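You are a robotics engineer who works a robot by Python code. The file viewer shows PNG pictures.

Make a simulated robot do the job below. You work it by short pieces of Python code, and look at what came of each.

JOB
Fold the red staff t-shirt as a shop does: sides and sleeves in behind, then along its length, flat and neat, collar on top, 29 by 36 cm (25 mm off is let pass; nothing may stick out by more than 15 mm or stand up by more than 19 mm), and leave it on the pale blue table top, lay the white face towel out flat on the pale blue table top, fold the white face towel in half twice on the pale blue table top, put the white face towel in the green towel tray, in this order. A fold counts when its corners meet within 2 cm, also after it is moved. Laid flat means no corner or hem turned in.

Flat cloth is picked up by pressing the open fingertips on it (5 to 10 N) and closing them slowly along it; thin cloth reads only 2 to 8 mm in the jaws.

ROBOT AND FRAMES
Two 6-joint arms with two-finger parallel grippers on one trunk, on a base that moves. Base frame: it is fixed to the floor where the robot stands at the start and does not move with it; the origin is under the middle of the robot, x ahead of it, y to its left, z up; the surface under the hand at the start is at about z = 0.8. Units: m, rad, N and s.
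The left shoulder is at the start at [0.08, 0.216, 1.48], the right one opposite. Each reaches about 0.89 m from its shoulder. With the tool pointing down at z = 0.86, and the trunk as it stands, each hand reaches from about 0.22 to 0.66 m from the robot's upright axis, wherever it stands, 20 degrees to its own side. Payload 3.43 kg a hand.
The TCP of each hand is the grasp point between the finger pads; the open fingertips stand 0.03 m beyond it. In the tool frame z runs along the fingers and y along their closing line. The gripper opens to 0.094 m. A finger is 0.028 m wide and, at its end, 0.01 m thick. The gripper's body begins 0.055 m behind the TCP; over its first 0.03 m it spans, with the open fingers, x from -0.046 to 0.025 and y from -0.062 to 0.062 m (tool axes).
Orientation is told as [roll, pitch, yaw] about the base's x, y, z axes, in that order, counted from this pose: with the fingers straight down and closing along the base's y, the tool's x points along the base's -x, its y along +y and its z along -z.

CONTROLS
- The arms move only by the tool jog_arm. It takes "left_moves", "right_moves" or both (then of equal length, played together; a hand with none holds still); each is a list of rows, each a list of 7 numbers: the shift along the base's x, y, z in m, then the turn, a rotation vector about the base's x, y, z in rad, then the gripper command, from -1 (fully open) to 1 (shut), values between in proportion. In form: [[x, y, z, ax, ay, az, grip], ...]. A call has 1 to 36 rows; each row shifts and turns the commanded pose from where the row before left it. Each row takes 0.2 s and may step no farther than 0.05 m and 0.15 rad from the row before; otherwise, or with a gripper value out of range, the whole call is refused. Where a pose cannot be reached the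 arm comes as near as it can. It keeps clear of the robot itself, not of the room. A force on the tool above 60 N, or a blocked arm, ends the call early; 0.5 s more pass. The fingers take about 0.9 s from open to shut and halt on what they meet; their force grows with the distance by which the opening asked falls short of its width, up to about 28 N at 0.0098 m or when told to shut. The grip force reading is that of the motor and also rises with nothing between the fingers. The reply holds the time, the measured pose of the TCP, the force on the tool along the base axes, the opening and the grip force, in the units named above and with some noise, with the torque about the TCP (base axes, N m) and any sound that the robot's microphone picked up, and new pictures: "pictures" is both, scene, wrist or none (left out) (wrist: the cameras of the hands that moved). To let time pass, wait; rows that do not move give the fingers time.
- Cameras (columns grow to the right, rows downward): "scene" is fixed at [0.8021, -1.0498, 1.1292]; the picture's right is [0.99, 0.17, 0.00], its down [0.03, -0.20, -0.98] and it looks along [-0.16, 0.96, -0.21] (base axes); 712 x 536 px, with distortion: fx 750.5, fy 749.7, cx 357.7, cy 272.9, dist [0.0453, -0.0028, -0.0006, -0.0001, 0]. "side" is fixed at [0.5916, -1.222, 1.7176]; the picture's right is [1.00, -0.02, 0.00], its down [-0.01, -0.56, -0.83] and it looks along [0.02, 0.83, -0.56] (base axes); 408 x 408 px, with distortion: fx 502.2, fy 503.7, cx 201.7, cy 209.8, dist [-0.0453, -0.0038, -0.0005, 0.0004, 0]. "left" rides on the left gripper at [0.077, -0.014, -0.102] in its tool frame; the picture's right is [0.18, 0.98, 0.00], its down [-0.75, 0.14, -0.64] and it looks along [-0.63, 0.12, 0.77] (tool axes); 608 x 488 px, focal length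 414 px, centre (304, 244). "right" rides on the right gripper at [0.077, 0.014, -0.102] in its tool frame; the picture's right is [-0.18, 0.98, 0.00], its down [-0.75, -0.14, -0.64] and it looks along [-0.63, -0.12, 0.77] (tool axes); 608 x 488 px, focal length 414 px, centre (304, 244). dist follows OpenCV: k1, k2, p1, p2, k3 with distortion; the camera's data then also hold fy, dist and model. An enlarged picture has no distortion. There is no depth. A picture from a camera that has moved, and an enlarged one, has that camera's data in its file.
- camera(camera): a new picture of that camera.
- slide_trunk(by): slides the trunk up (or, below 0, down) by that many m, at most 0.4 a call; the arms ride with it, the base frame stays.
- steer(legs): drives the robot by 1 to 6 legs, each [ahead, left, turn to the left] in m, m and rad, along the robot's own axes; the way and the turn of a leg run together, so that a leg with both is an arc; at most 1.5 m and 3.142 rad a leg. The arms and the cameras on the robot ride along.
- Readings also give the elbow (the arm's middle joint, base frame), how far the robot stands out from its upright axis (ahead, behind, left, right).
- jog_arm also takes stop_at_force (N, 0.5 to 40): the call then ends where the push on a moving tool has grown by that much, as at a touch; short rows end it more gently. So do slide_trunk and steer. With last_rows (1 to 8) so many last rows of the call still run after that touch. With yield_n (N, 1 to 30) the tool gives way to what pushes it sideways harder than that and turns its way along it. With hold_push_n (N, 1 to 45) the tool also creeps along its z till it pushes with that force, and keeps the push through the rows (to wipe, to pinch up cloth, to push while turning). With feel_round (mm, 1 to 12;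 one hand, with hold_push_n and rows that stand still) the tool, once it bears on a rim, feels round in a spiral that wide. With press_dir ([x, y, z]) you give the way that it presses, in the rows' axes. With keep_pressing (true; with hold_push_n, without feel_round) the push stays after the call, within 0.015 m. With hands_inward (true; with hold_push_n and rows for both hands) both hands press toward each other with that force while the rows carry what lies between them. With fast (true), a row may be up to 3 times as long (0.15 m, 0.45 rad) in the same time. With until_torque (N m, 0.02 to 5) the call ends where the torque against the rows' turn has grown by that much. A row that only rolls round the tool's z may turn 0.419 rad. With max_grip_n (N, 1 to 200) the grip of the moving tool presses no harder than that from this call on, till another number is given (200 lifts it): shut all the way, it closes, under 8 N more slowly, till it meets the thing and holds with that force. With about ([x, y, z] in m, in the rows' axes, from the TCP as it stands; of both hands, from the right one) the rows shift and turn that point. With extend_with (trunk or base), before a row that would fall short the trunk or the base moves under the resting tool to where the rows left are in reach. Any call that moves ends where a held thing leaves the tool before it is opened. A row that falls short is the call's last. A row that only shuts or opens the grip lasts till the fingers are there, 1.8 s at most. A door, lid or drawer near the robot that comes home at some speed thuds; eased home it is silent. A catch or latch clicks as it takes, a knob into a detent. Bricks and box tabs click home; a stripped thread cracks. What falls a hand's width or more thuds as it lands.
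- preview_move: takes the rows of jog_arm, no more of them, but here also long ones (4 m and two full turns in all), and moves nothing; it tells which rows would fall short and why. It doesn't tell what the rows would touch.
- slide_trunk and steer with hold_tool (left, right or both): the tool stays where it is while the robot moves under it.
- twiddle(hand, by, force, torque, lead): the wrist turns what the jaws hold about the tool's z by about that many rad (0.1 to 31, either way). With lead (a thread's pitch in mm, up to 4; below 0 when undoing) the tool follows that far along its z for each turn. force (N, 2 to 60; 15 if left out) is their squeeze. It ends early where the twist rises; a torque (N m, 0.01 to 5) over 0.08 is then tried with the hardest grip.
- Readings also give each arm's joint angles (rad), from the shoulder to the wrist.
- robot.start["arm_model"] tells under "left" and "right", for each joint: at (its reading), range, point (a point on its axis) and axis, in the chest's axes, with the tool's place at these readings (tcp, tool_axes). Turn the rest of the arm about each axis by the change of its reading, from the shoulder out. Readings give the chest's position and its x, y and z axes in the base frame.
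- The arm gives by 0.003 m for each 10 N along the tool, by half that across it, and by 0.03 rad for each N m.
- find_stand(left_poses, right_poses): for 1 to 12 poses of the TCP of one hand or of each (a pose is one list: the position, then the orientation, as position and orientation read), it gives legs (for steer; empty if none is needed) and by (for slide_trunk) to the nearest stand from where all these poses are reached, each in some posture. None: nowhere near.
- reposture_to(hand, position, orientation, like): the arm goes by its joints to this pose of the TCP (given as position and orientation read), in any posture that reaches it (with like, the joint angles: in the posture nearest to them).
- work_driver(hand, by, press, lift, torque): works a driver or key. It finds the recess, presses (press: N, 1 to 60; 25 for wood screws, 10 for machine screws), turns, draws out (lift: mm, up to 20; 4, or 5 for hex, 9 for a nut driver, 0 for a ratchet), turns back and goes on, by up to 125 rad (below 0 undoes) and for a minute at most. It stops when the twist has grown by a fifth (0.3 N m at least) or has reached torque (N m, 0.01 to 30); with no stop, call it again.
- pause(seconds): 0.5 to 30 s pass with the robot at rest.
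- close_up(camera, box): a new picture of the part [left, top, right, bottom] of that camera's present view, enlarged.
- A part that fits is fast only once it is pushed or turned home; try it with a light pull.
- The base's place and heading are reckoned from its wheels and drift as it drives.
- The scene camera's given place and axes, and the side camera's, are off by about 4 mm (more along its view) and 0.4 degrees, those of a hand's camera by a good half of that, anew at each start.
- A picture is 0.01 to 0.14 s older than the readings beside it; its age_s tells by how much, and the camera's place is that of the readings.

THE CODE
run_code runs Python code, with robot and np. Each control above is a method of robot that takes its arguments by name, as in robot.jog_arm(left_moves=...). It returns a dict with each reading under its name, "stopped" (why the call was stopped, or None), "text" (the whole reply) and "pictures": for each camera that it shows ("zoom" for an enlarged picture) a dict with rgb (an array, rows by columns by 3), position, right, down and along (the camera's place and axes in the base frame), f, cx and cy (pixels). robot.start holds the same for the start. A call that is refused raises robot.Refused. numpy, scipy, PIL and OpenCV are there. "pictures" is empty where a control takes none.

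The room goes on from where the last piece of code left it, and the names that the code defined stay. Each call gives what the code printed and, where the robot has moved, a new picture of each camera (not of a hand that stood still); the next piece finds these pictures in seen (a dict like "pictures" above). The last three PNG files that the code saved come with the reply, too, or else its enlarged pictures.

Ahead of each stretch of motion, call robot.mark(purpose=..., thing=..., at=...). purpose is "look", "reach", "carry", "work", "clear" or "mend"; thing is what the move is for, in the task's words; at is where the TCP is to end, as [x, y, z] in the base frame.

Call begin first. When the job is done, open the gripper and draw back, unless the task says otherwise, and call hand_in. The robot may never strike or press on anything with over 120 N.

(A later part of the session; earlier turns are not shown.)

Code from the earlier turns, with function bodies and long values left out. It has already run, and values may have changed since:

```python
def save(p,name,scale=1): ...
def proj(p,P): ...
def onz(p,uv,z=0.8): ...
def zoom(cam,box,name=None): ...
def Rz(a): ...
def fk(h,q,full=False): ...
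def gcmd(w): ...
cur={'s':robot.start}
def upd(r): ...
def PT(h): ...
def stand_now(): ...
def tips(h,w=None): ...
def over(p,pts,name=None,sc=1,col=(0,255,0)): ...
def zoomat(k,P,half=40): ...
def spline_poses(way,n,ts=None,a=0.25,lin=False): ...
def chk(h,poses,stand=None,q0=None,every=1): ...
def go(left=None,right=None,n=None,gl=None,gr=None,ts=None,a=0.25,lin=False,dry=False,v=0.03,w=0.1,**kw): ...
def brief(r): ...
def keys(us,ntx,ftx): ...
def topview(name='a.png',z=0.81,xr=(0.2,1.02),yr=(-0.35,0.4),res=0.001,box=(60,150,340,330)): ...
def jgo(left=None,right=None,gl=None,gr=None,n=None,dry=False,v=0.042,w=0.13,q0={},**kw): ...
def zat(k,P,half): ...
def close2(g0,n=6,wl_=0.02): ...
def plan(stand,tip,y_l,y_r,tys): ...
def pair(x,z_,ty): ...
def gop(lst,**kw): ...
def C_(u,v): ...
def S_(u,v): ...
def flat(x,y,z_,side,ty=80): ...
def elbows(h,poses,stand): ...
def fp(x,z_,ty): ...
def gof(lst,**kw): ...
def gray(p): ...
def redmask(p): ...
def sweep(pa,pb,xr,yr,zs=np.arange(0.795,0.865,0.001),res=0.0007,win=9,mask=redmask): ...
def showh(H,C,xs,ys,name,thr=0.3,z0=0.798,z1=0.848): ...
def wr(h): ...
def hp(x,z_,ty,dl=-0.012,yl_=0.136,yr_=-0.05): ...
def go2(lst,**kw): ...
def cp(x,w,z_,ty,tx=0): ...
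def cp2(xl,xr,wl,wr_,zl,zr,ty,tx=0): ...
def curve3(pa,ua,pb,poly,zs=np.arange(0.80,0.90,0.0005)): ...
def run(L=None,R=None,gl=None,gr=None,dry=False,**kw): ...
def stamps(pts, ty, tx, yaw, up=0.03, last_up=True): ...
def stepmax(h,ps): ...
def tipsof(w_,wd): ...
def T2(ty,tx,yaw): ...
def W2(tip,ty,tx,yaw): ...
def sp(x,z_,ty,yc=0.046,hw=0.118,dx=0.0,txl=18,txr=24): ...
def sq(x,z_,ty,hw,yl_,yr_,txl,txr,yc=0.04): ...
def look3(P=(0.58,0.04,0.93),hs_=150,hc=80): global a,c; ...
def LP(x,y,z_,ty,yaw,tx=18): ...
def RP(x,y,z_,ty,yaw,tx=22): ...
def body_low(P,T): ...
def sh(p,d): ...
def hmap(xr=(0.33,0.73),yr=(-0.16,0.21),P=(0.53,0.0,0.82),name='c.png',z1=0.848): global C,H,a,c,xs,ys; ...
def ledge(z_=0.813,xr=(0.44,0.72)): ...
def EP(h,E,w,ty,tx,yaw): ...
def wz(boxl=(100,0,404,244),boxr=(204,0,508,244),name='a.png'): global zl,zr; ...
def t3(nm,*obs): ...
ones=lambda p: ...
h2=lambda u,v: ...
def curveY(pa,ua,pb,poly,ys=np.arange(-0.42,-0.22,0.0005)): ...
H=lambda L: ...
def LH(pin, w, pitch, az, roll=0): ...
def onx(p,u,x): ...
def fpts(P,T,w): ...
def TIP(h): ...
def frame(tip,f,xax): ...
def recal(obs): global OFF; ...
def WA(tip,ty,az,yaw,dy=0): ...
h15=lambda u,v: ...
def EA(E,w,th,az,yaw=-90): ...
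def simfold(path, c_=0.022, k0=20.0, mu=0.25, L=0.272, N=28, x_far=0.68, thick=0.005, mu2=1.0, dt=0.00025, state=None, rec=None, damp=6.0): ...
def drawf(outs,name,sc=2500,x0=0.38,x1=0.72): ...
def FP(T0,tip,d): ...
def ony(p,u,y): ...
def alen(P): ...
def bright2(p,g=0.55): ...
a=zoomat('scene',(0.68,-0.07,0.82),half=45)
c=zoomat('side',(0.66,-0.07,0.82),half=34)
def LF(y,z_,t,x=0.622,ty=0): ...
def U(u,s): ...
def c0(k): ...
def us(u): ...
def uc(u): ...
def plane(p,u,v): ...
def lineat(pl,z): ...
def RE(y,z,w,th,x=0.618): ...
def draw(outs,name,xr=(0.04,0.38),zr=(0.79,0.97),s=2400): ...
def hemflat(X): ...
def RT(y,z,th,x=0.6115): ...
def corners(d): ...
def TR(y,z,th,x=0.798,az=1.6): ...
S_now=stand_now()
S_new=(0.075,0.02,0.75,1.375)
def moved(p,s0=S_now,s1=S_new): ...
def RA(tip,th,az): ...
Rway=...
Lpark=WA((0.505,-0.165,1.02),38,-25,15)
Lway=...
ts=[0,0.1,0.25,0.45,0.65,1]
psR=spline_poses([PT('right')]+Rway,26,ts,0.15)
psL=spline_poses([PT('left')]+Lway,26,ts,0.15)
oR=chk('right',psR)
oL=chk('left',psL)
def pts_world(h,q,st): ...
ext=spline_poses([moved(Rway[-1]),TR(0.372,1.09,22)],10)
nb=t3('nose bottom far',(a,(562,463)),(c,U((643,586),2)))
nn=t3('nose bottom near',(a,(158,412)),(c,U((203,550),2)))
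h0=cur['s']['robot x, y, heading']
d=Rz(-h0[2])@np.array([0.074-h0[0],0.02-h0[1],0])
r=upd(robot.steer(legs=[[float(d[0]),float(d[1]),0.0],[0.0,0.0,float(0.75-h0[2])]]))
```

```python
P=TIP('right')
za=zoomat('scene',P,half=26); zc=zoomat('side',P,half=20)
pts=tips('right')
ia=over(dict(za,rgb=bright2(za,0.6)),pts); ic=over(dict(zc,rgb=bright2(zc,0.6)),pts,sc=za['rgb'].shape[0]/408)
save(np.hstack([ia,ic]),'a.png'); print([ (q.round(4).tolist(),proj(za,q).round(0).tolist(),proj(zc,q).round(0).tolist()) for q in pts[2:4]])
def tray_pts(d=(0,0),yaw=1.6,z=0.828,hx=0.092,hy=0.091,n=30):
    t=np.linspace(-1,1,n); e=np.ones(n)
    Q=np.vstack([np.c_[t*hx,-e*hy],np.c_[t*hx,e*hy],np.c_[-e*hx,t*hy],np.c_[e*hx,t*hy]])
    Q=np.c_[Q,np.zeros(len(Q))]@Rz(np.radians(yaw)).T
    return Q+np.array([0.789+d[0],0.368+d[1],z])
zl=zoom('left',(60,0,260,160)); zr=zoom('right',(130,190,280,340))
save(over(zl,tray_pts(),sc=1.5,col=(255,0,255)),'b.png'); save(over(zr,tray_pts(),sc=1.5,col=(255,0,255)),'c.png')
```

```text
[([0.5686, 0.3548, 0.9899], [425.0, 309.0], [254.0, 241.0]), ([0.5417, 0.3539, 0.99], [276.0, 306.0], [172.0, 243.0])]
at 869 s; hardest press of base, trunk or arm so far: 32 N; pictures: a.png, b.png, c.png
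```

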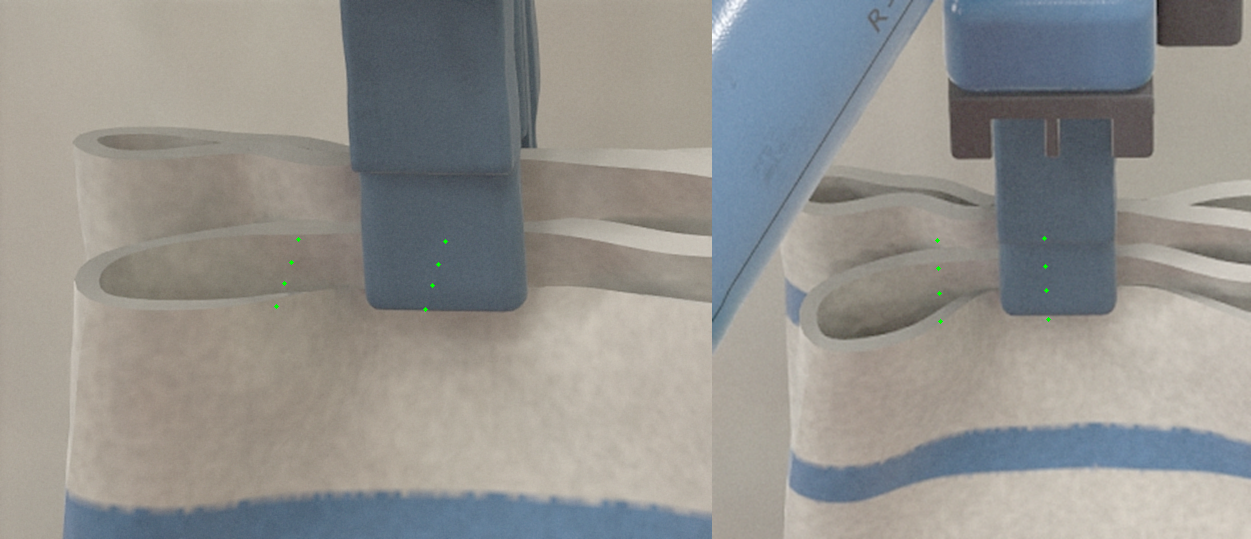

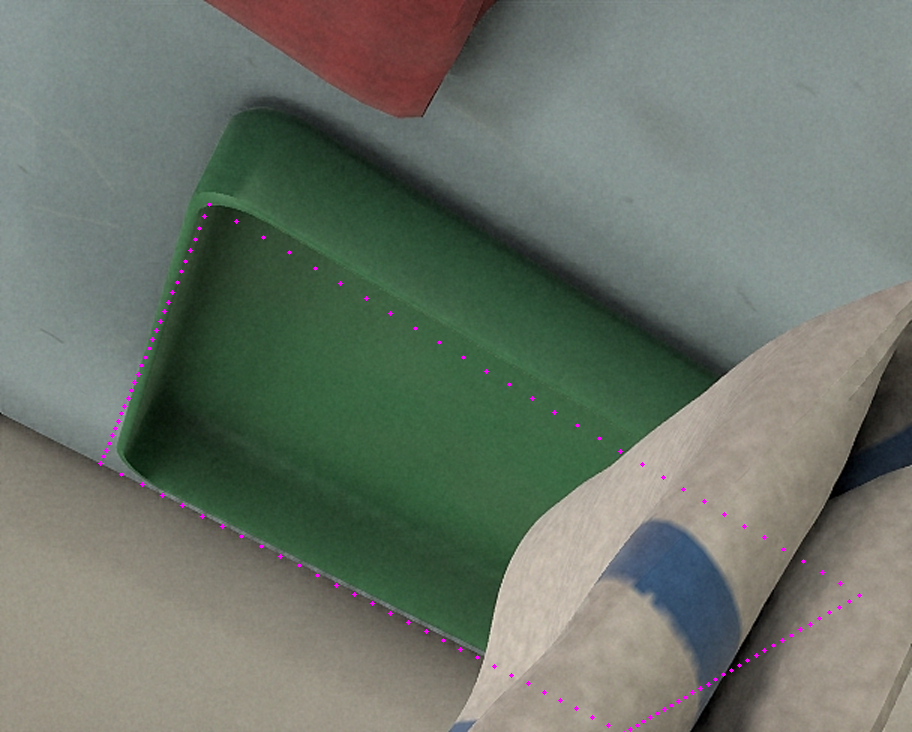

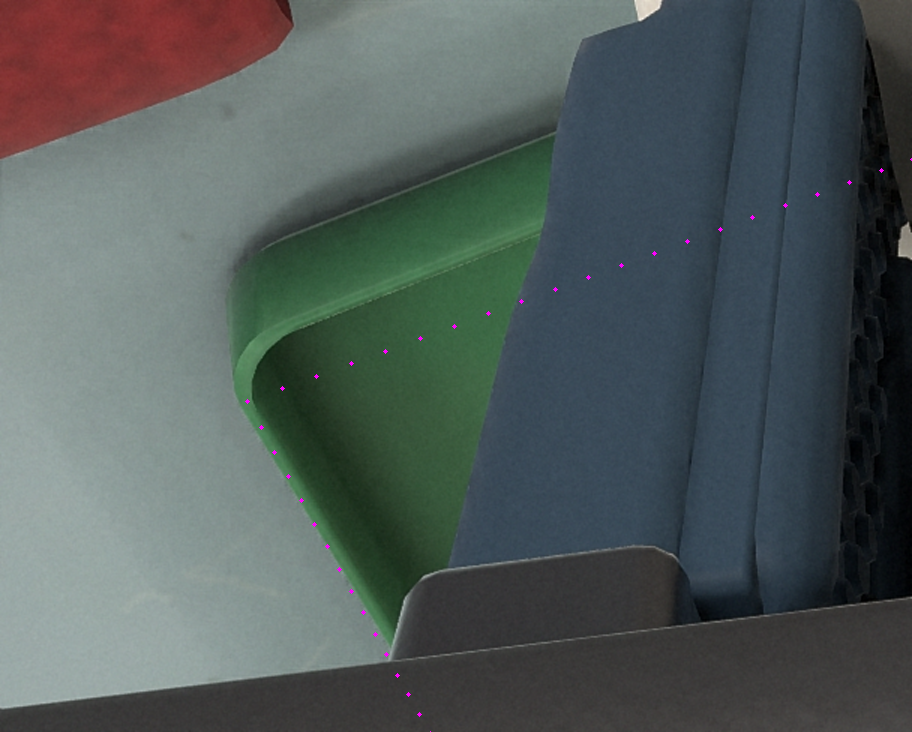

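```python
for nm,p_,us_ in [('L x0',zl,[(270,226),(600,413)]),('L x1',zl,[(150,487),(480,652)]),('L y0',zl,[(188,215),(120,435)]),('R x0',zr,[(290,322),(540,226)]),('R y0',zr,[(240,402),(388,655)])]:
    print(nm,[onz(p_,U(u,1.5),0.828)[:2].round(4).tolist() for u in us_])
print('R bottom x0',[onz(zr,U(u,1.5),0.802)[:2].round(4).tolist() for u in [(275,243),(550,132)]])
print('L bottom x0',[onz(zl,U(u,1.5),0.802)[:2].round(4).tolist() for u in [(290,115),(710,373)]])
mid=(pts[2]+pts[3])/2
recal([(za,mid,(447,310)),(zc,mid,U((1059-712,317),za['rgb'].shape[0]/408))])
```

```text
L x0 [[0.6928, 0.2871], [0.6848, 0.3702]]
L x1 [[0.8816, 0.2944], [0.8742, 0.4039]]
L y0 [[0.7097, 0.2716], [0.8546, 0.2806]]
R x0 [[0.6865, 0.2868], [0.684, 0.3322]]
R y0 [[0.6993, 0.2734], [0.7697, 0.2767]]
R bottom x0 [[0.6871, 0.2862], [0.6827, 0.3394]]
L bottom x0 [[0.6894, 0.2812], [0.6819, 0.3917]]
shift [-0.0171 -0.0014] [-1.2 -1.7  2.2 -0.1]
[-0.01847736  0.02669175  0.        ]
at 869 s; hardest press of base, trunk or arm so far: 32 N; pictures: none, as the robot has not moved
```

```python
def TR(y,z,th,dx=0.0,az=2.7):
    x=0.7775-(y-0.3675)*np.tan(np.radians(2.7))+dx
    T=Rz(np.radians(az))@T2(0,th,0); return (np.array([x,y,z])-0.03*T[:,2],T)
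robot.mark(purpose='carry',thing='white face towel into the green towel tray',at=TR(0.331,0.826,12)[0].round(3).tolist())
lay=[TR(0.412,0.94,34),TR(0.412,0.915,34),TR(0.398,0.905,34),TR(0.375,0.888,32),TR(0.355,0.865,26),TR(0.340,0.843,18),TR(0.331,0.826,12),TR(0.31,0.87,10)]
s_=stand_now(); print(chk('right',lay,stand=(s_[0],s_[1],s_[2],1.25))[:,3].round(2))
r=go(right=[TR(0.410,1.065,34)],n=13,a=0.45); brief(r)
r=upd(robot.slide_trunk(by=-0.125)); brief(r)
look3((0.775,0.38,0.87),62,45)
```

```text
right err 0.0001 J1 0.14..0.19 elbow 0.88..1.08 roll 0.15..0.50 wrist -1.79..-1.54 J7 0.59..0.67
[1.04 1.01 1.04 1.08 1.05 0.97 0.88 1.04]
t 872.1 stopped None chest [0.0725, 0.0257, 1.3752]
  left tip [0.3441 0.3443 1.0116] ori [-0.201, -0.637, 0.639] F [0.5, 1.1, 0.5] w 0.0 gf 21.9
  right tip [0.7755 0.4107 1.0651] ori [0.597, -0.007, 0.047] F [0.7, 0.0, -3.0] w 0.0084 gf 27.6
t 874.6 stopped None chest [0.0723, 0.0255, 1.2507]
  left tip [0.3443 0.3439 0.8874] ori [-0.201, -0.637, 0.639] F [-0.9, 1.2, 0.5] w 0.0 gf 21.6
  right tip [0.7752 0.4103 0.9406] ori [0.595, -0.007, 0.047] F [1.9, 1.2, -1.1] w 0.0084 gf 27.4
at 875 s; hardest press of base, trunk or arm so far: 32 N; pictures: scene, right, left, side, a.png, b.png
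```

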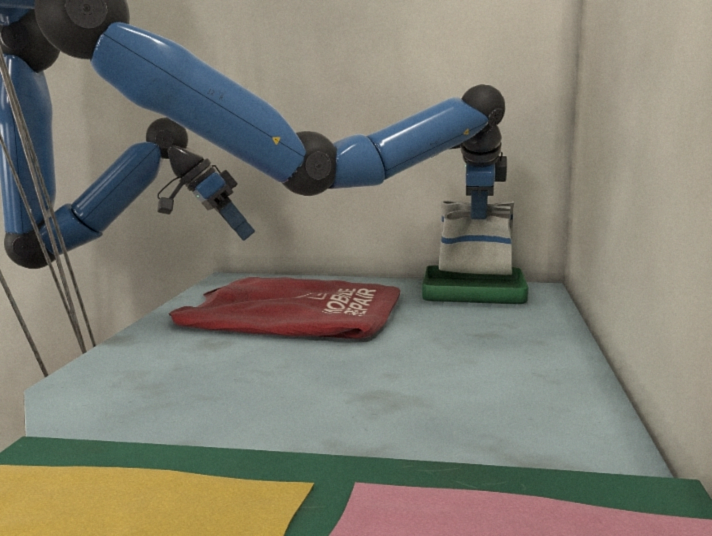

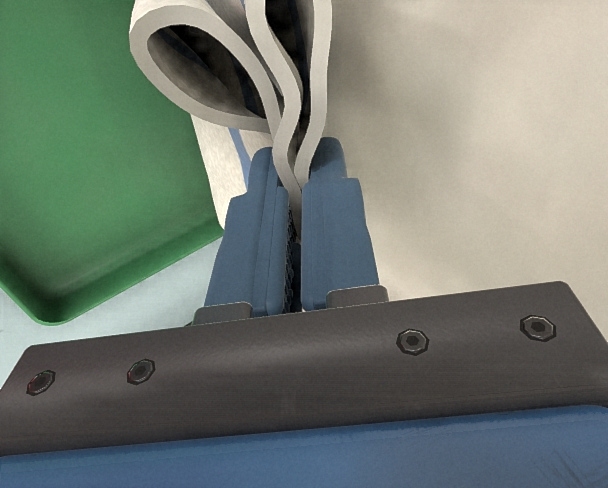

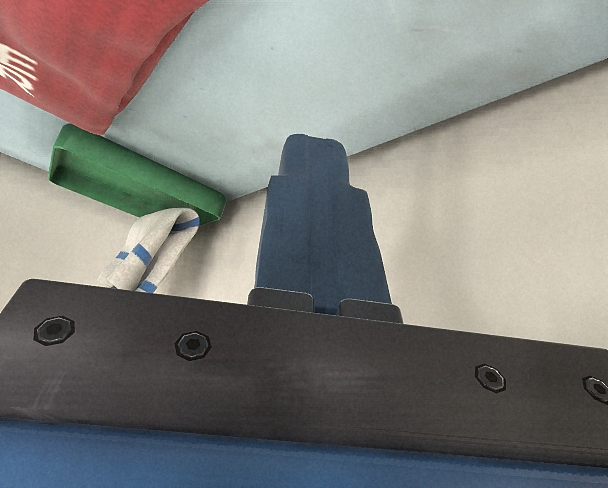

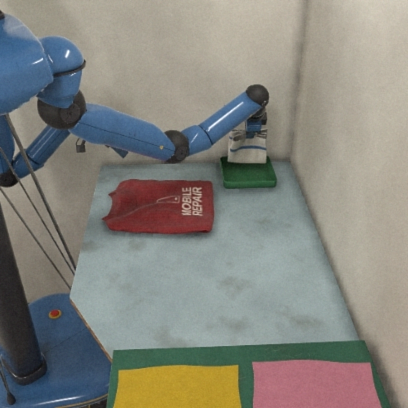

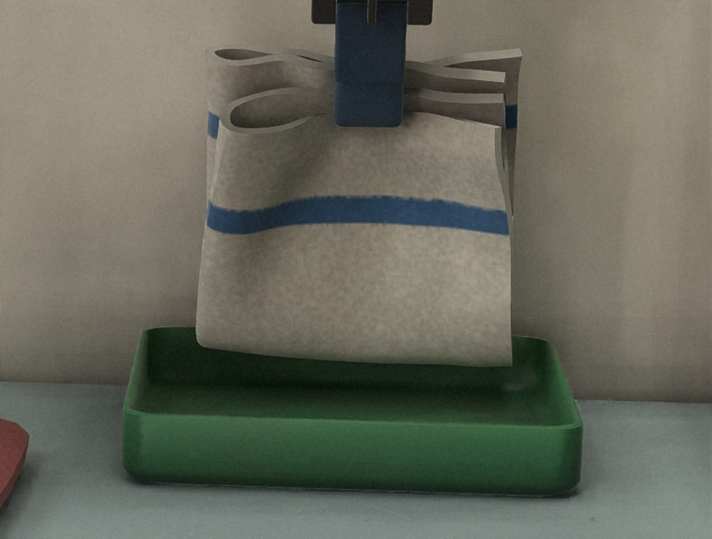

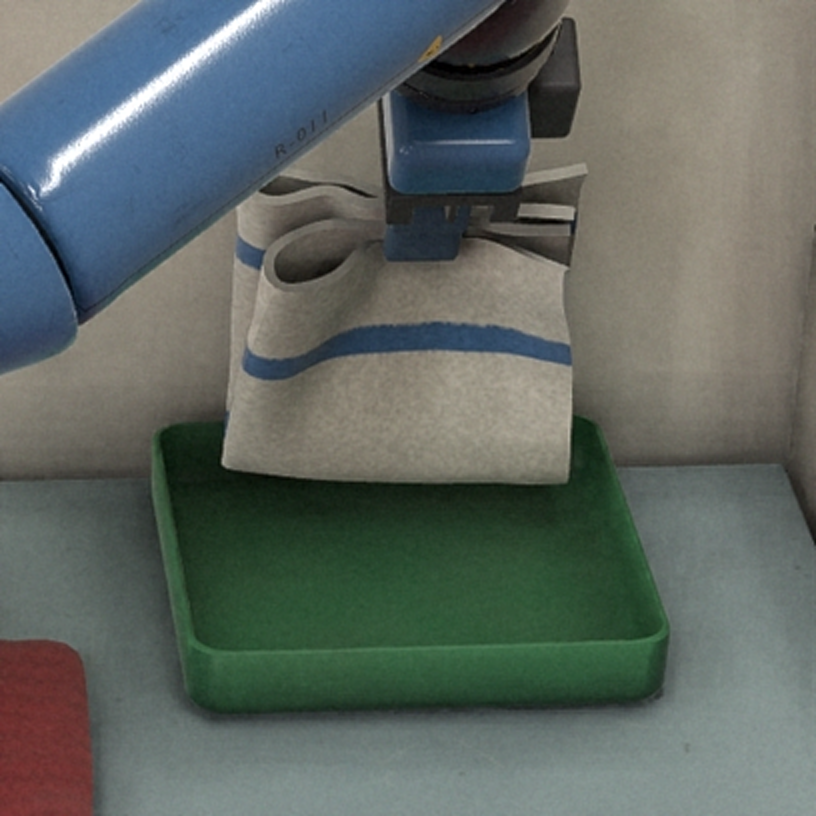

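```python
nb=t3('nose bottom far',(a,(512,366)),(c,U((568,484),2))); nn=t3('nose bottom near',(a,(198,344)),(c,U((223,467),2)))
zl=zoom('left',(40,110,240,300)); save(over(zl,tray_pts((-0.0155,-0.0005),2.7),sc=1.6,col=(255,0,255)),'a.png')
zr=zoom('right',(0,0,400,340)); save(over(zr,tray_pts((-0.0155,-0.0005),2.7),sc=1.5,col=(255,0,255)),'b.png')
for u in [(176,208),(199,217)]: print(onx(seen['left'],u,0.705).round(4))
```

```text
nose bottom far [0.8427 0.4027 0.8258] [0.2 0.2]
nose bottom near [0.7047 0.4164 0.828 ] [0.6 0.3]
[0.705  0.4073 0.8355]
[0.705  0.4372 0.8341]
at 875 s; hardest press of base, trunk or arm so far: 32 N; pictures: a.png, b.png
```

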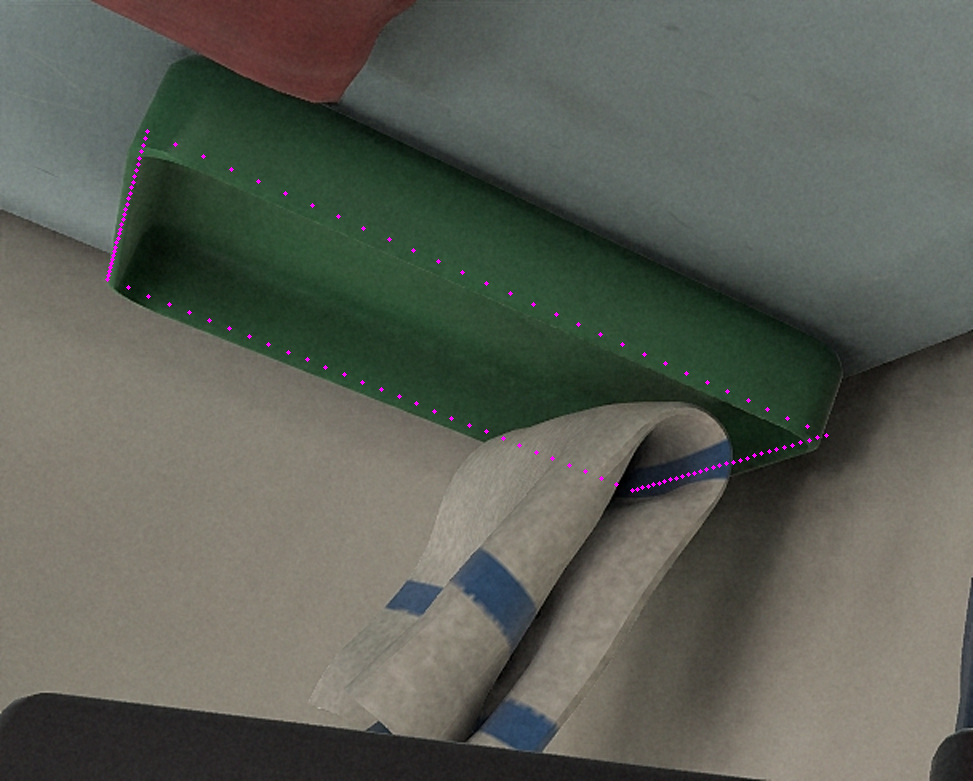

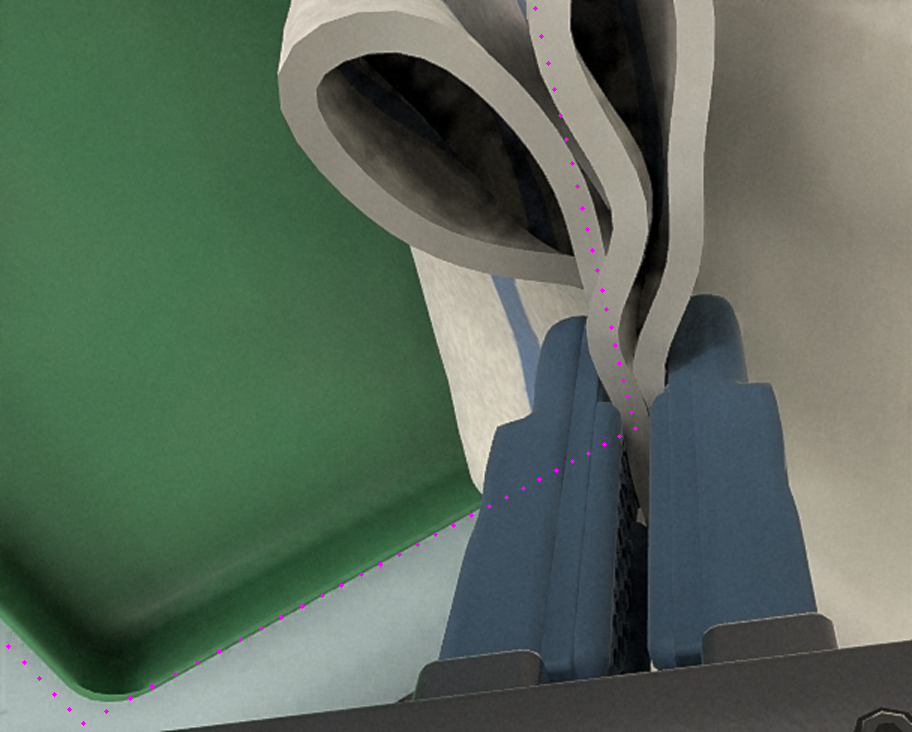

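```python
r=go(right=[TR(0.421,0.927,36),TR(0.420,0.9155,36),TR(0.400,0.905,36),TR(0.378,0.888,34)],ts=[0,0.25,0.42,0.7,1],n=13,a=0.2); brief(r)
look3((0.775,0.38,0.85),52,38)
zl=zoom('left',(40,110,240,300)); save(zl,'c.png',1.6)
```

```text
t 878.4 stopped None chest [0.0724, 0.0256, 1.2507]
  left tip [0.3442 0.3439 0.8867] ori [-0.201, -0.637, 0.639] F [-0.7, 1.3, 0.6] w 0.0 gf 21.7
  right tip [0.7771 0.3783 0.887 ] ori [0.595, 0.007, 0.045] F [0.7, 2.5, 0.9] w 0.0084 gf 27.6
at 878 s; hardest press of base, trunk or arm so far: 32 N; pictures: scene, right, side, a.png, b.png, c.png
```

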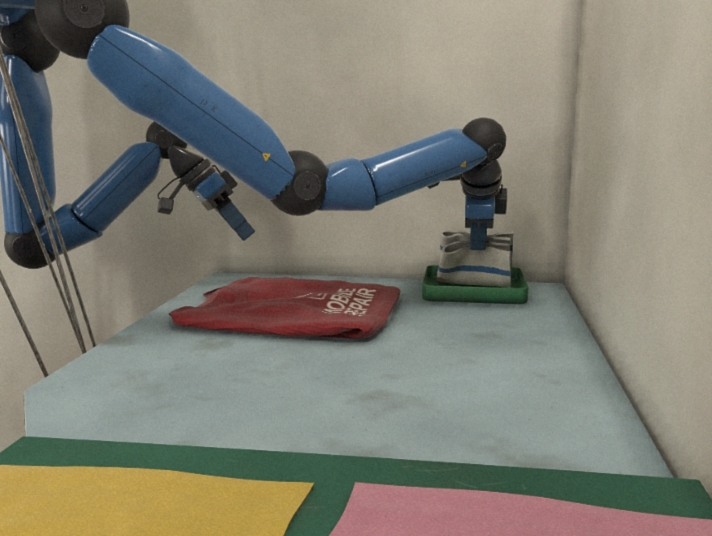

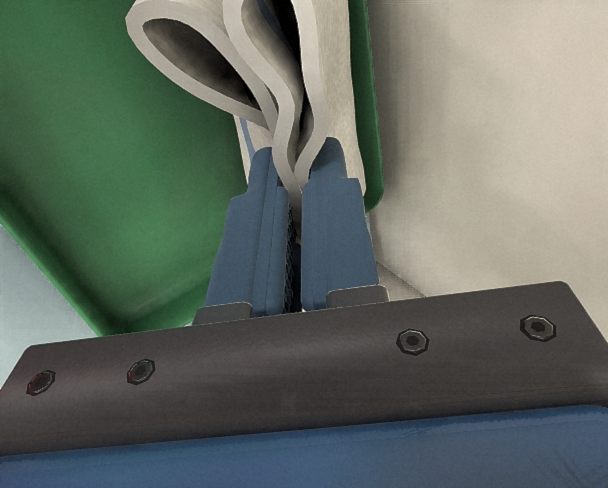

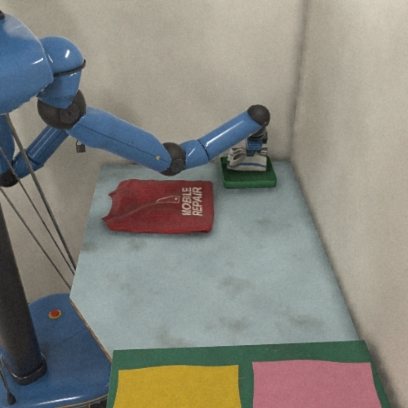

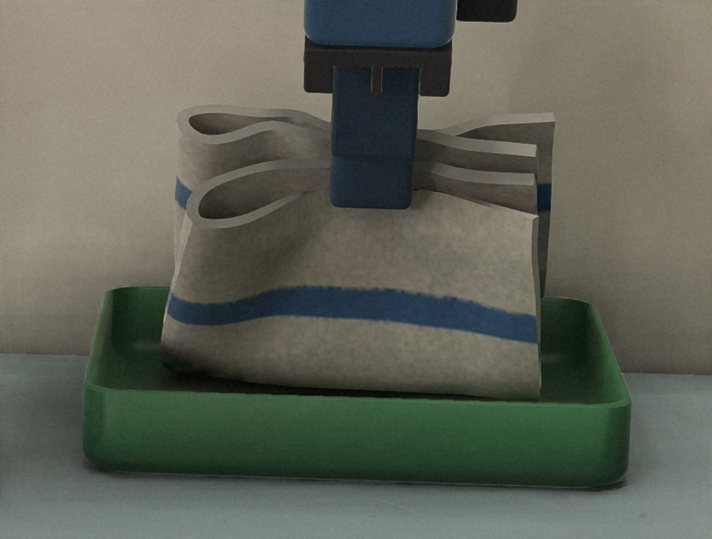

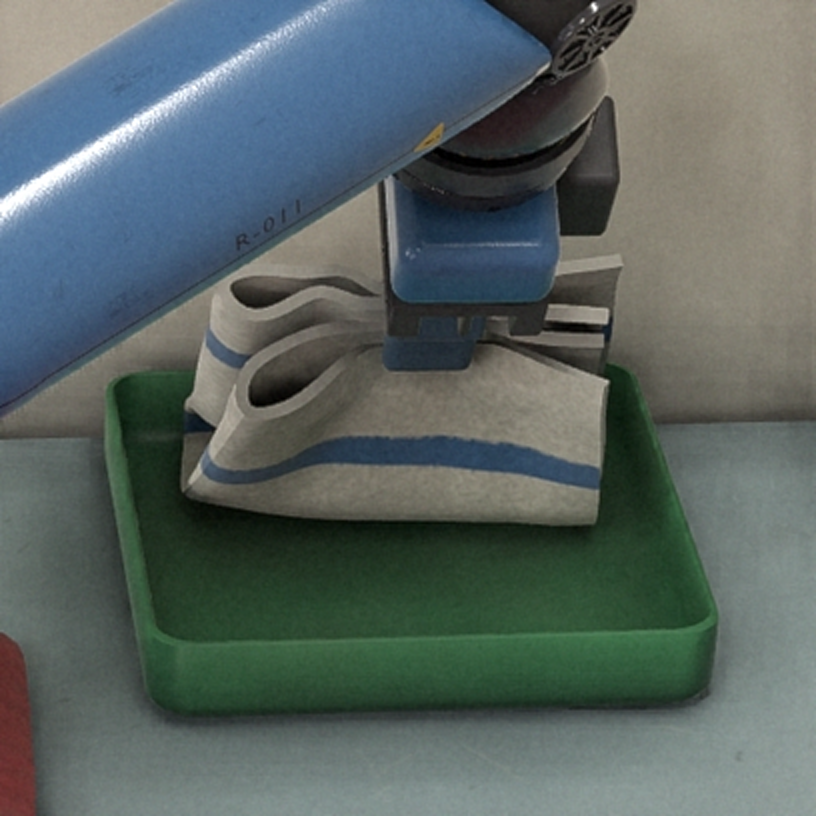

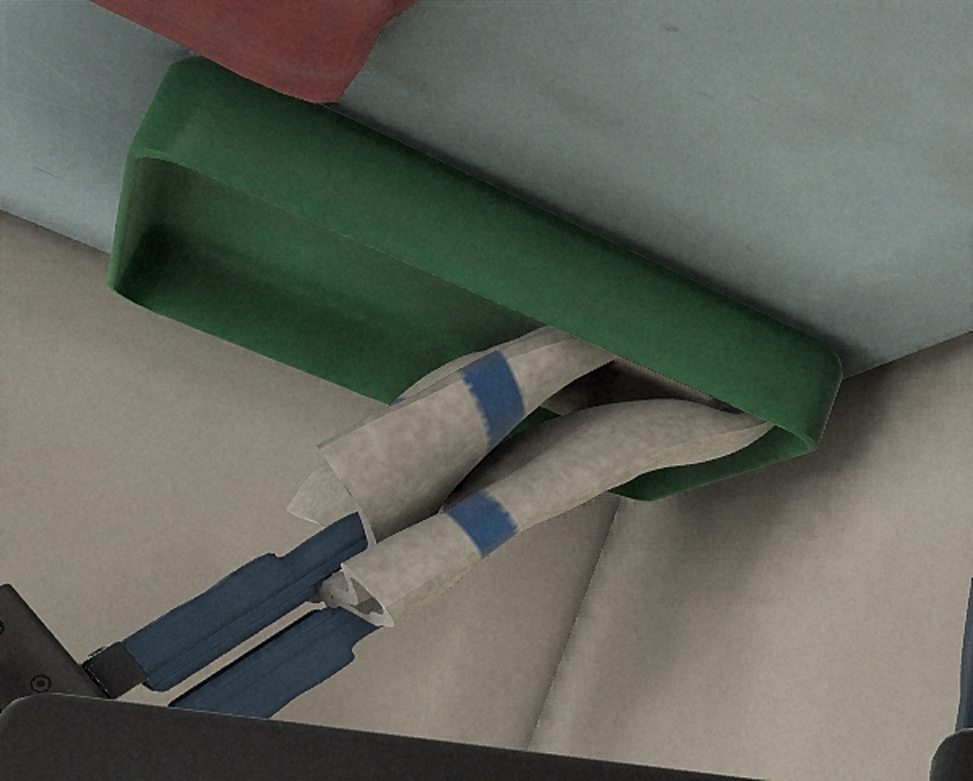

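```python
r=go(right=[TR(0.356,0.867,29,az=3.2),TR(0.3395,0.845,22,az=3.5)],n=8,a=0.25); brief(r)
look3((0.775,0.37,0.83),46,34)
zl=zoom('left',(30,110,240,300)); save(zl,'c.png',1.6)
```

```text
t 880.3 stopped None chest [0.0723, 0.0256, 1.2507]
  left tip [0.3441 0.3439 0.8868] ori [-0.201, -0.637, 0.639] F [-0.8, 1.1, 0.6] w 0.0 gf 21.6
  right tip [0.7787 0.3399 0.8454] ori [0.382, -0.002, 0.066] F [0.2, 2.4, -0.1] w 0.0084 gf 27.0
at 881 s; hardest press of base, trunk or arm so far: 32 N; pictures: scene, right, side, a.png, b.png, c.png
```

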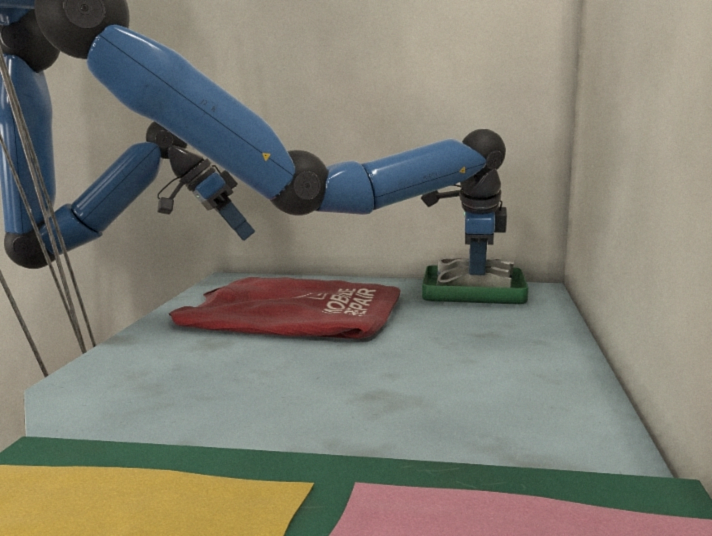

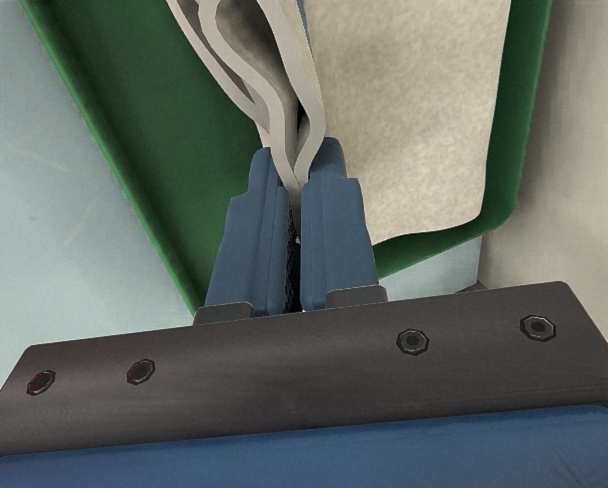

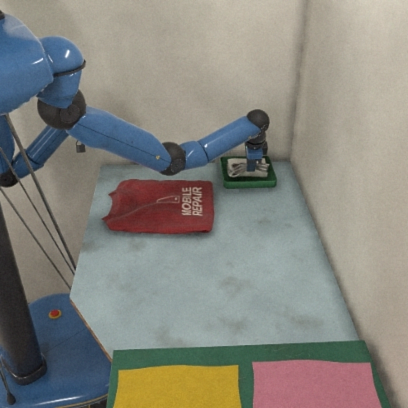

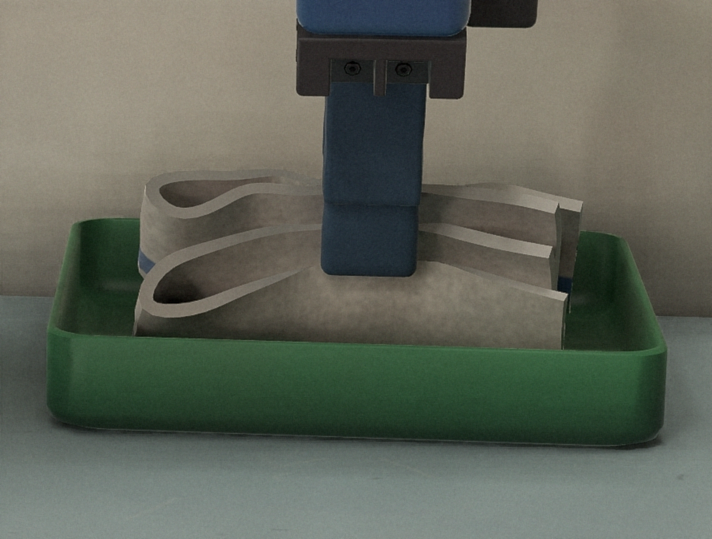

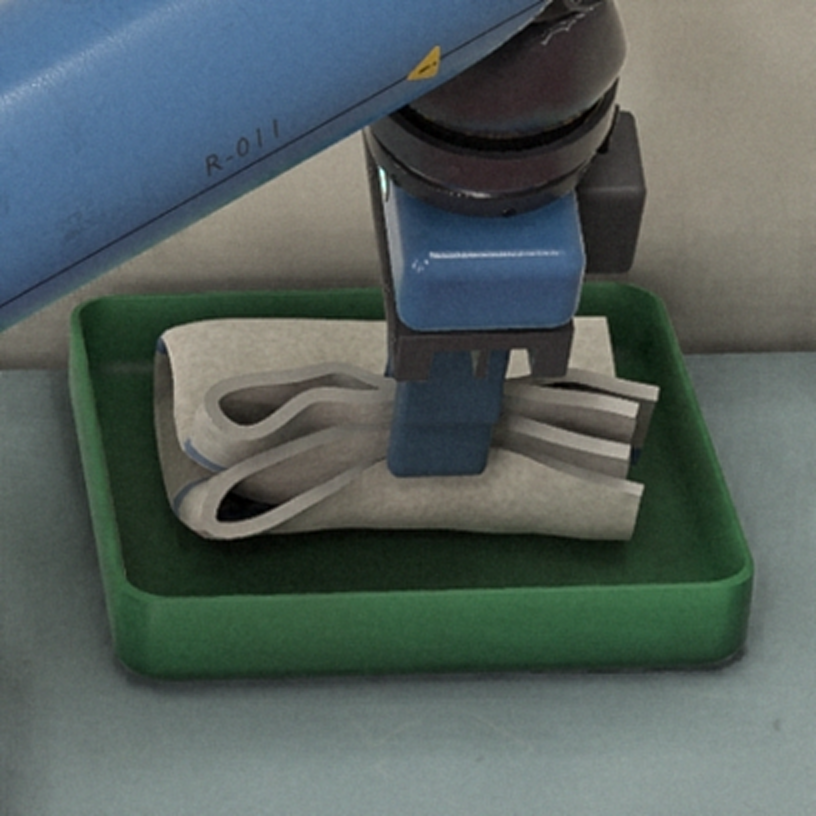

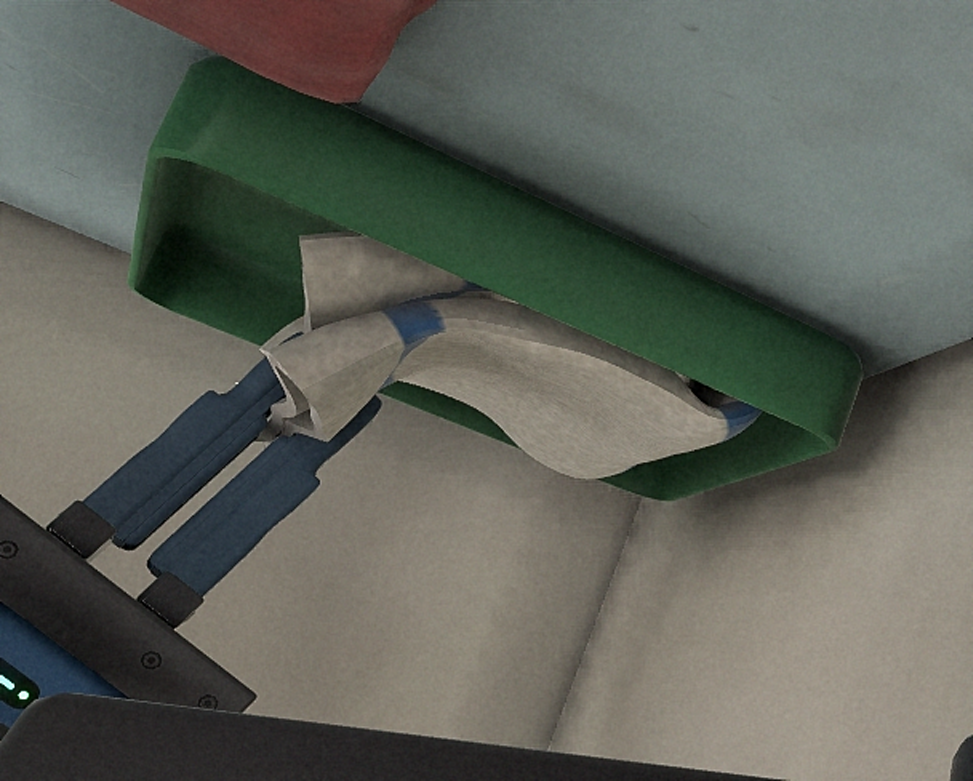

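```python
pr=wr('right')
print('nose',[onz(pr,u,0.821)[:2].round(4).tolist() for u in [(511,3),(497,90),(485,190)]])
print('far rim',[onz(pr,u,0.828)[:2].round(4).tolist() for u in [(552,3),(535,100),(517,195)]])
print('near rim',[onz(pr,u,0.828)[:2].round(4).tolist() for u in [(22,3),(100,150),(192,312)]])
zr=zoom('right',(130,0,430,260)); save(zr,'a.png',1.6)
```

```text
nose [[0.7437, 0.4479], [0.7797, 0.4481], [0.8356, 0.4513]]
far rim [[0.7456, 0.4627], [0.7867, 0.4654], [0.8409, 0.4679]]
near rim [[0.7136, 0.2744], [0.757, 0.2766], [0.8405, 0.2831]]
at 881 s; hardest press of base, trunk or arm so far: 32 N; pictures: a.png
```

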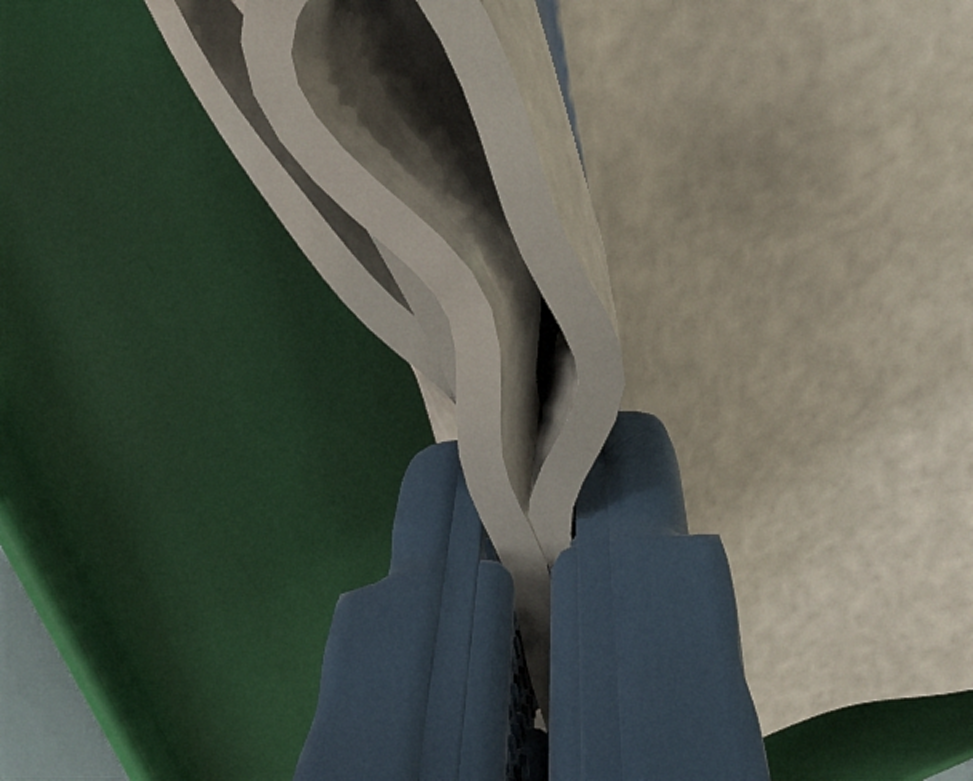

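```python
def TE(y,z,w,th,dx=0.0,az=3.5):
    T=Rz(np.radians(az))@T2(0,th,0); x=0.7775-(y-0.3675)*np.tan(np.radians(2.7))+dx
    tip=np.array([x,y,z])+T[:,1]*w/2; return (tip-0.03*T[:,2],T)
r=go(right=[TR(0.3325,0.8335,19,az=3.5)],n=4); brief(r)
robot.mark(purpose='clear',thing='white face towel',at=TE(0.283,0.895,0.05,20)[0].round(3).tolist())
path=[(0.3275,0.8320,0.009,19),(0.3220,0.8325,0.016,19),(0.3125,0.8340,0.026,19),(0.3010,0.8375,0.036,19),(0.2915,0.8435,0.044,19),(0.286,0.855,0.048,19),(0.284,0.872,0.05,19.5),(0.283,0.887,0.05,20),(0.283,0.895,0.05,20)]
gs=[0.018,0.027,0.036,0.044,0.05,0.05,0.05,0.05,0.05]
r=run(R=[TE(*q) for q in path],gr=[gcmd(w) for w in gs]); brief(r)
look3((0.775,0.37,0.82),42,32)
```

```text
t 881.6 stopped None chest [0.0723, 0.0257, 1.2507]
  left tip [0.3441 0.3439 0.8868] ori [-0.201, -0.637, 0.639] F [-0.7, 1.1, 0.5] w 0.0 gf 21.7
  right tip [0.7792 0.3319 0.8327] ori [0.328, -0.002, 0.058] F [0.7, 2.3, 2.3] w 0.0076 gf 24.4
t 883.8 stopped None chest [0.0723, 0.0256, 1.2507]
  left tip [0.3441 0.3439 0.8867] ori [-0.201, -0.637, 0.639] F [-0.9, 1.0, 0.6] w 0.0 gf 22.1
  right tip [0.7803 0.3059 0.9045] ori [0.349, 0.003, 0.063] F [-0.2, 2.1, -3.5] w 0.05 gf 0.0
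at 884 s; hardest press of base, trunk or arm so far: 32 N; pictures: scene, right, side, a.png, b.png
```

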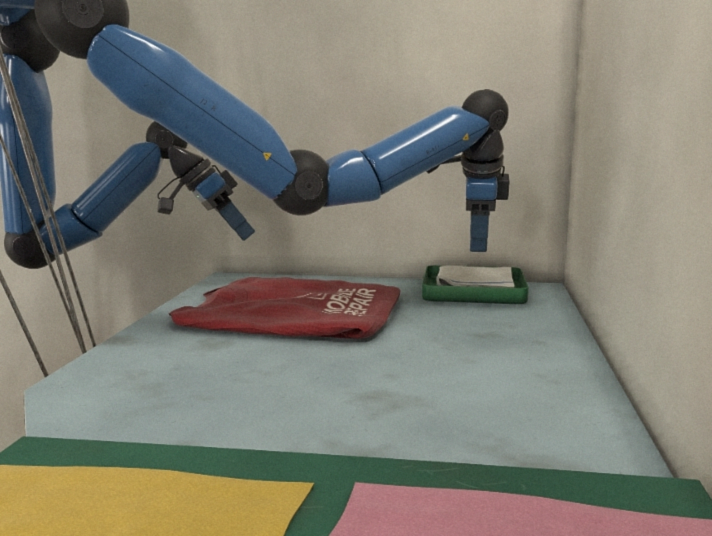

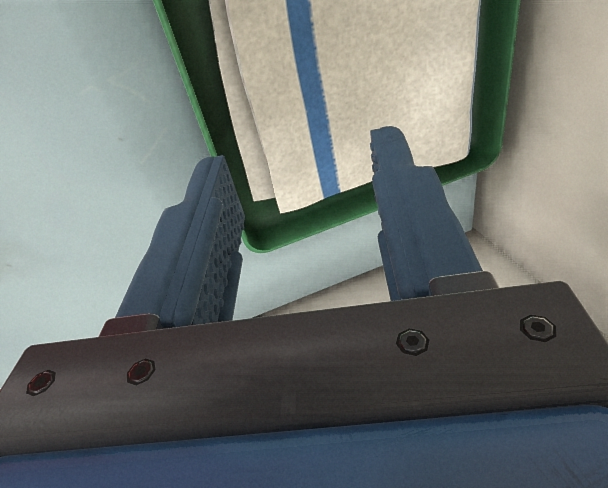

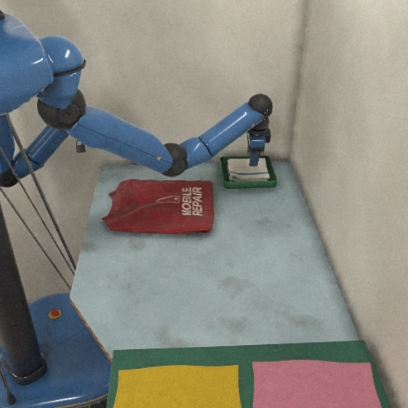

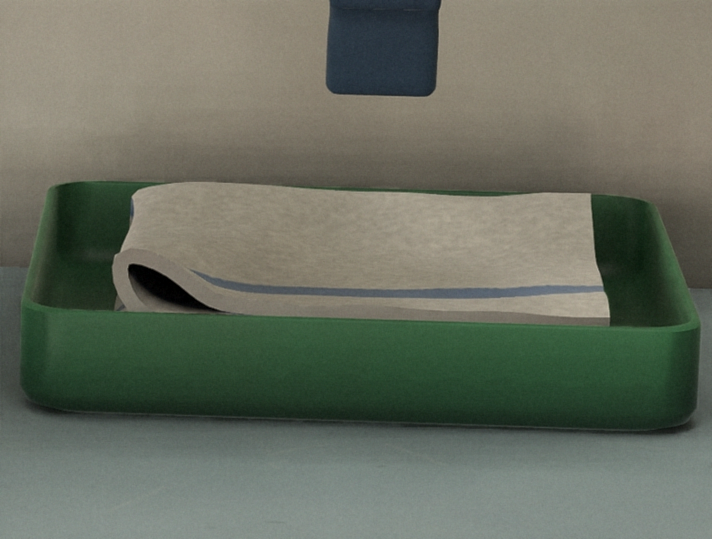

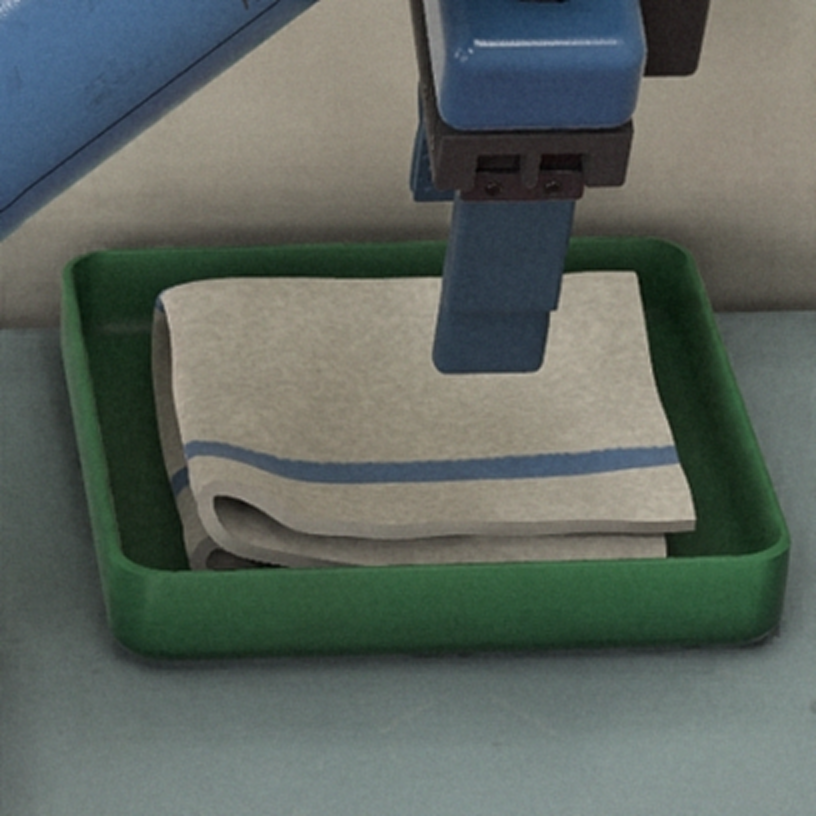

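```python
zr=zoom('right',(215,150,335,255)); save(bright2(zr,0.6),'a.png',1.5)
zc=zoomat('side',(0.84,0.31,0.818),half=14); save(bright2(zc,0.6),'b.png',2.4)
zc2=zoomat('side',(0.72,0.31,0.818),half=14); save(bright2(zc2,0.6),'c.png',2.4)
pr=wr('right')
t3('B',(a,(609,321)),(c,U((695,525),2)))
t3('B2',(pr,(281,213)),(c,U((695,520),2)))
for z in (0.812,0.815,0.818): print('C',z,onz(pr,(255,201),z).round(4))
t3('top tube',(a,(114,272)),(c,U((203,510),2)))
print('bottom tube',[onz(c,U((192,560),2),z).round(4) for z in (0.808,0.812)])
```

```text
B [0.8428 0.2992 0.8246] [0.3 0.1]
B2 [0.8464 0.3107 0.8209] [3.7 4. ]
C 0.812 [0.8408 0.2984 0.812 ]
C 0.815 [0.839  0.2981 0.815 ]
C 0.818 [0.8371 0.2977 0.818 ]
top tube [0.7073 0.2927 0.8351] [0.7 0.4]
bottom tube [array([0.7066, 0.3115, 0.808 ]), array([0.706 , 0.3049, 0.812 ])]
at 884 s; hardest press of base, trunk or arm so far: 32 N; pictures: a.png, b.png, c.png
```

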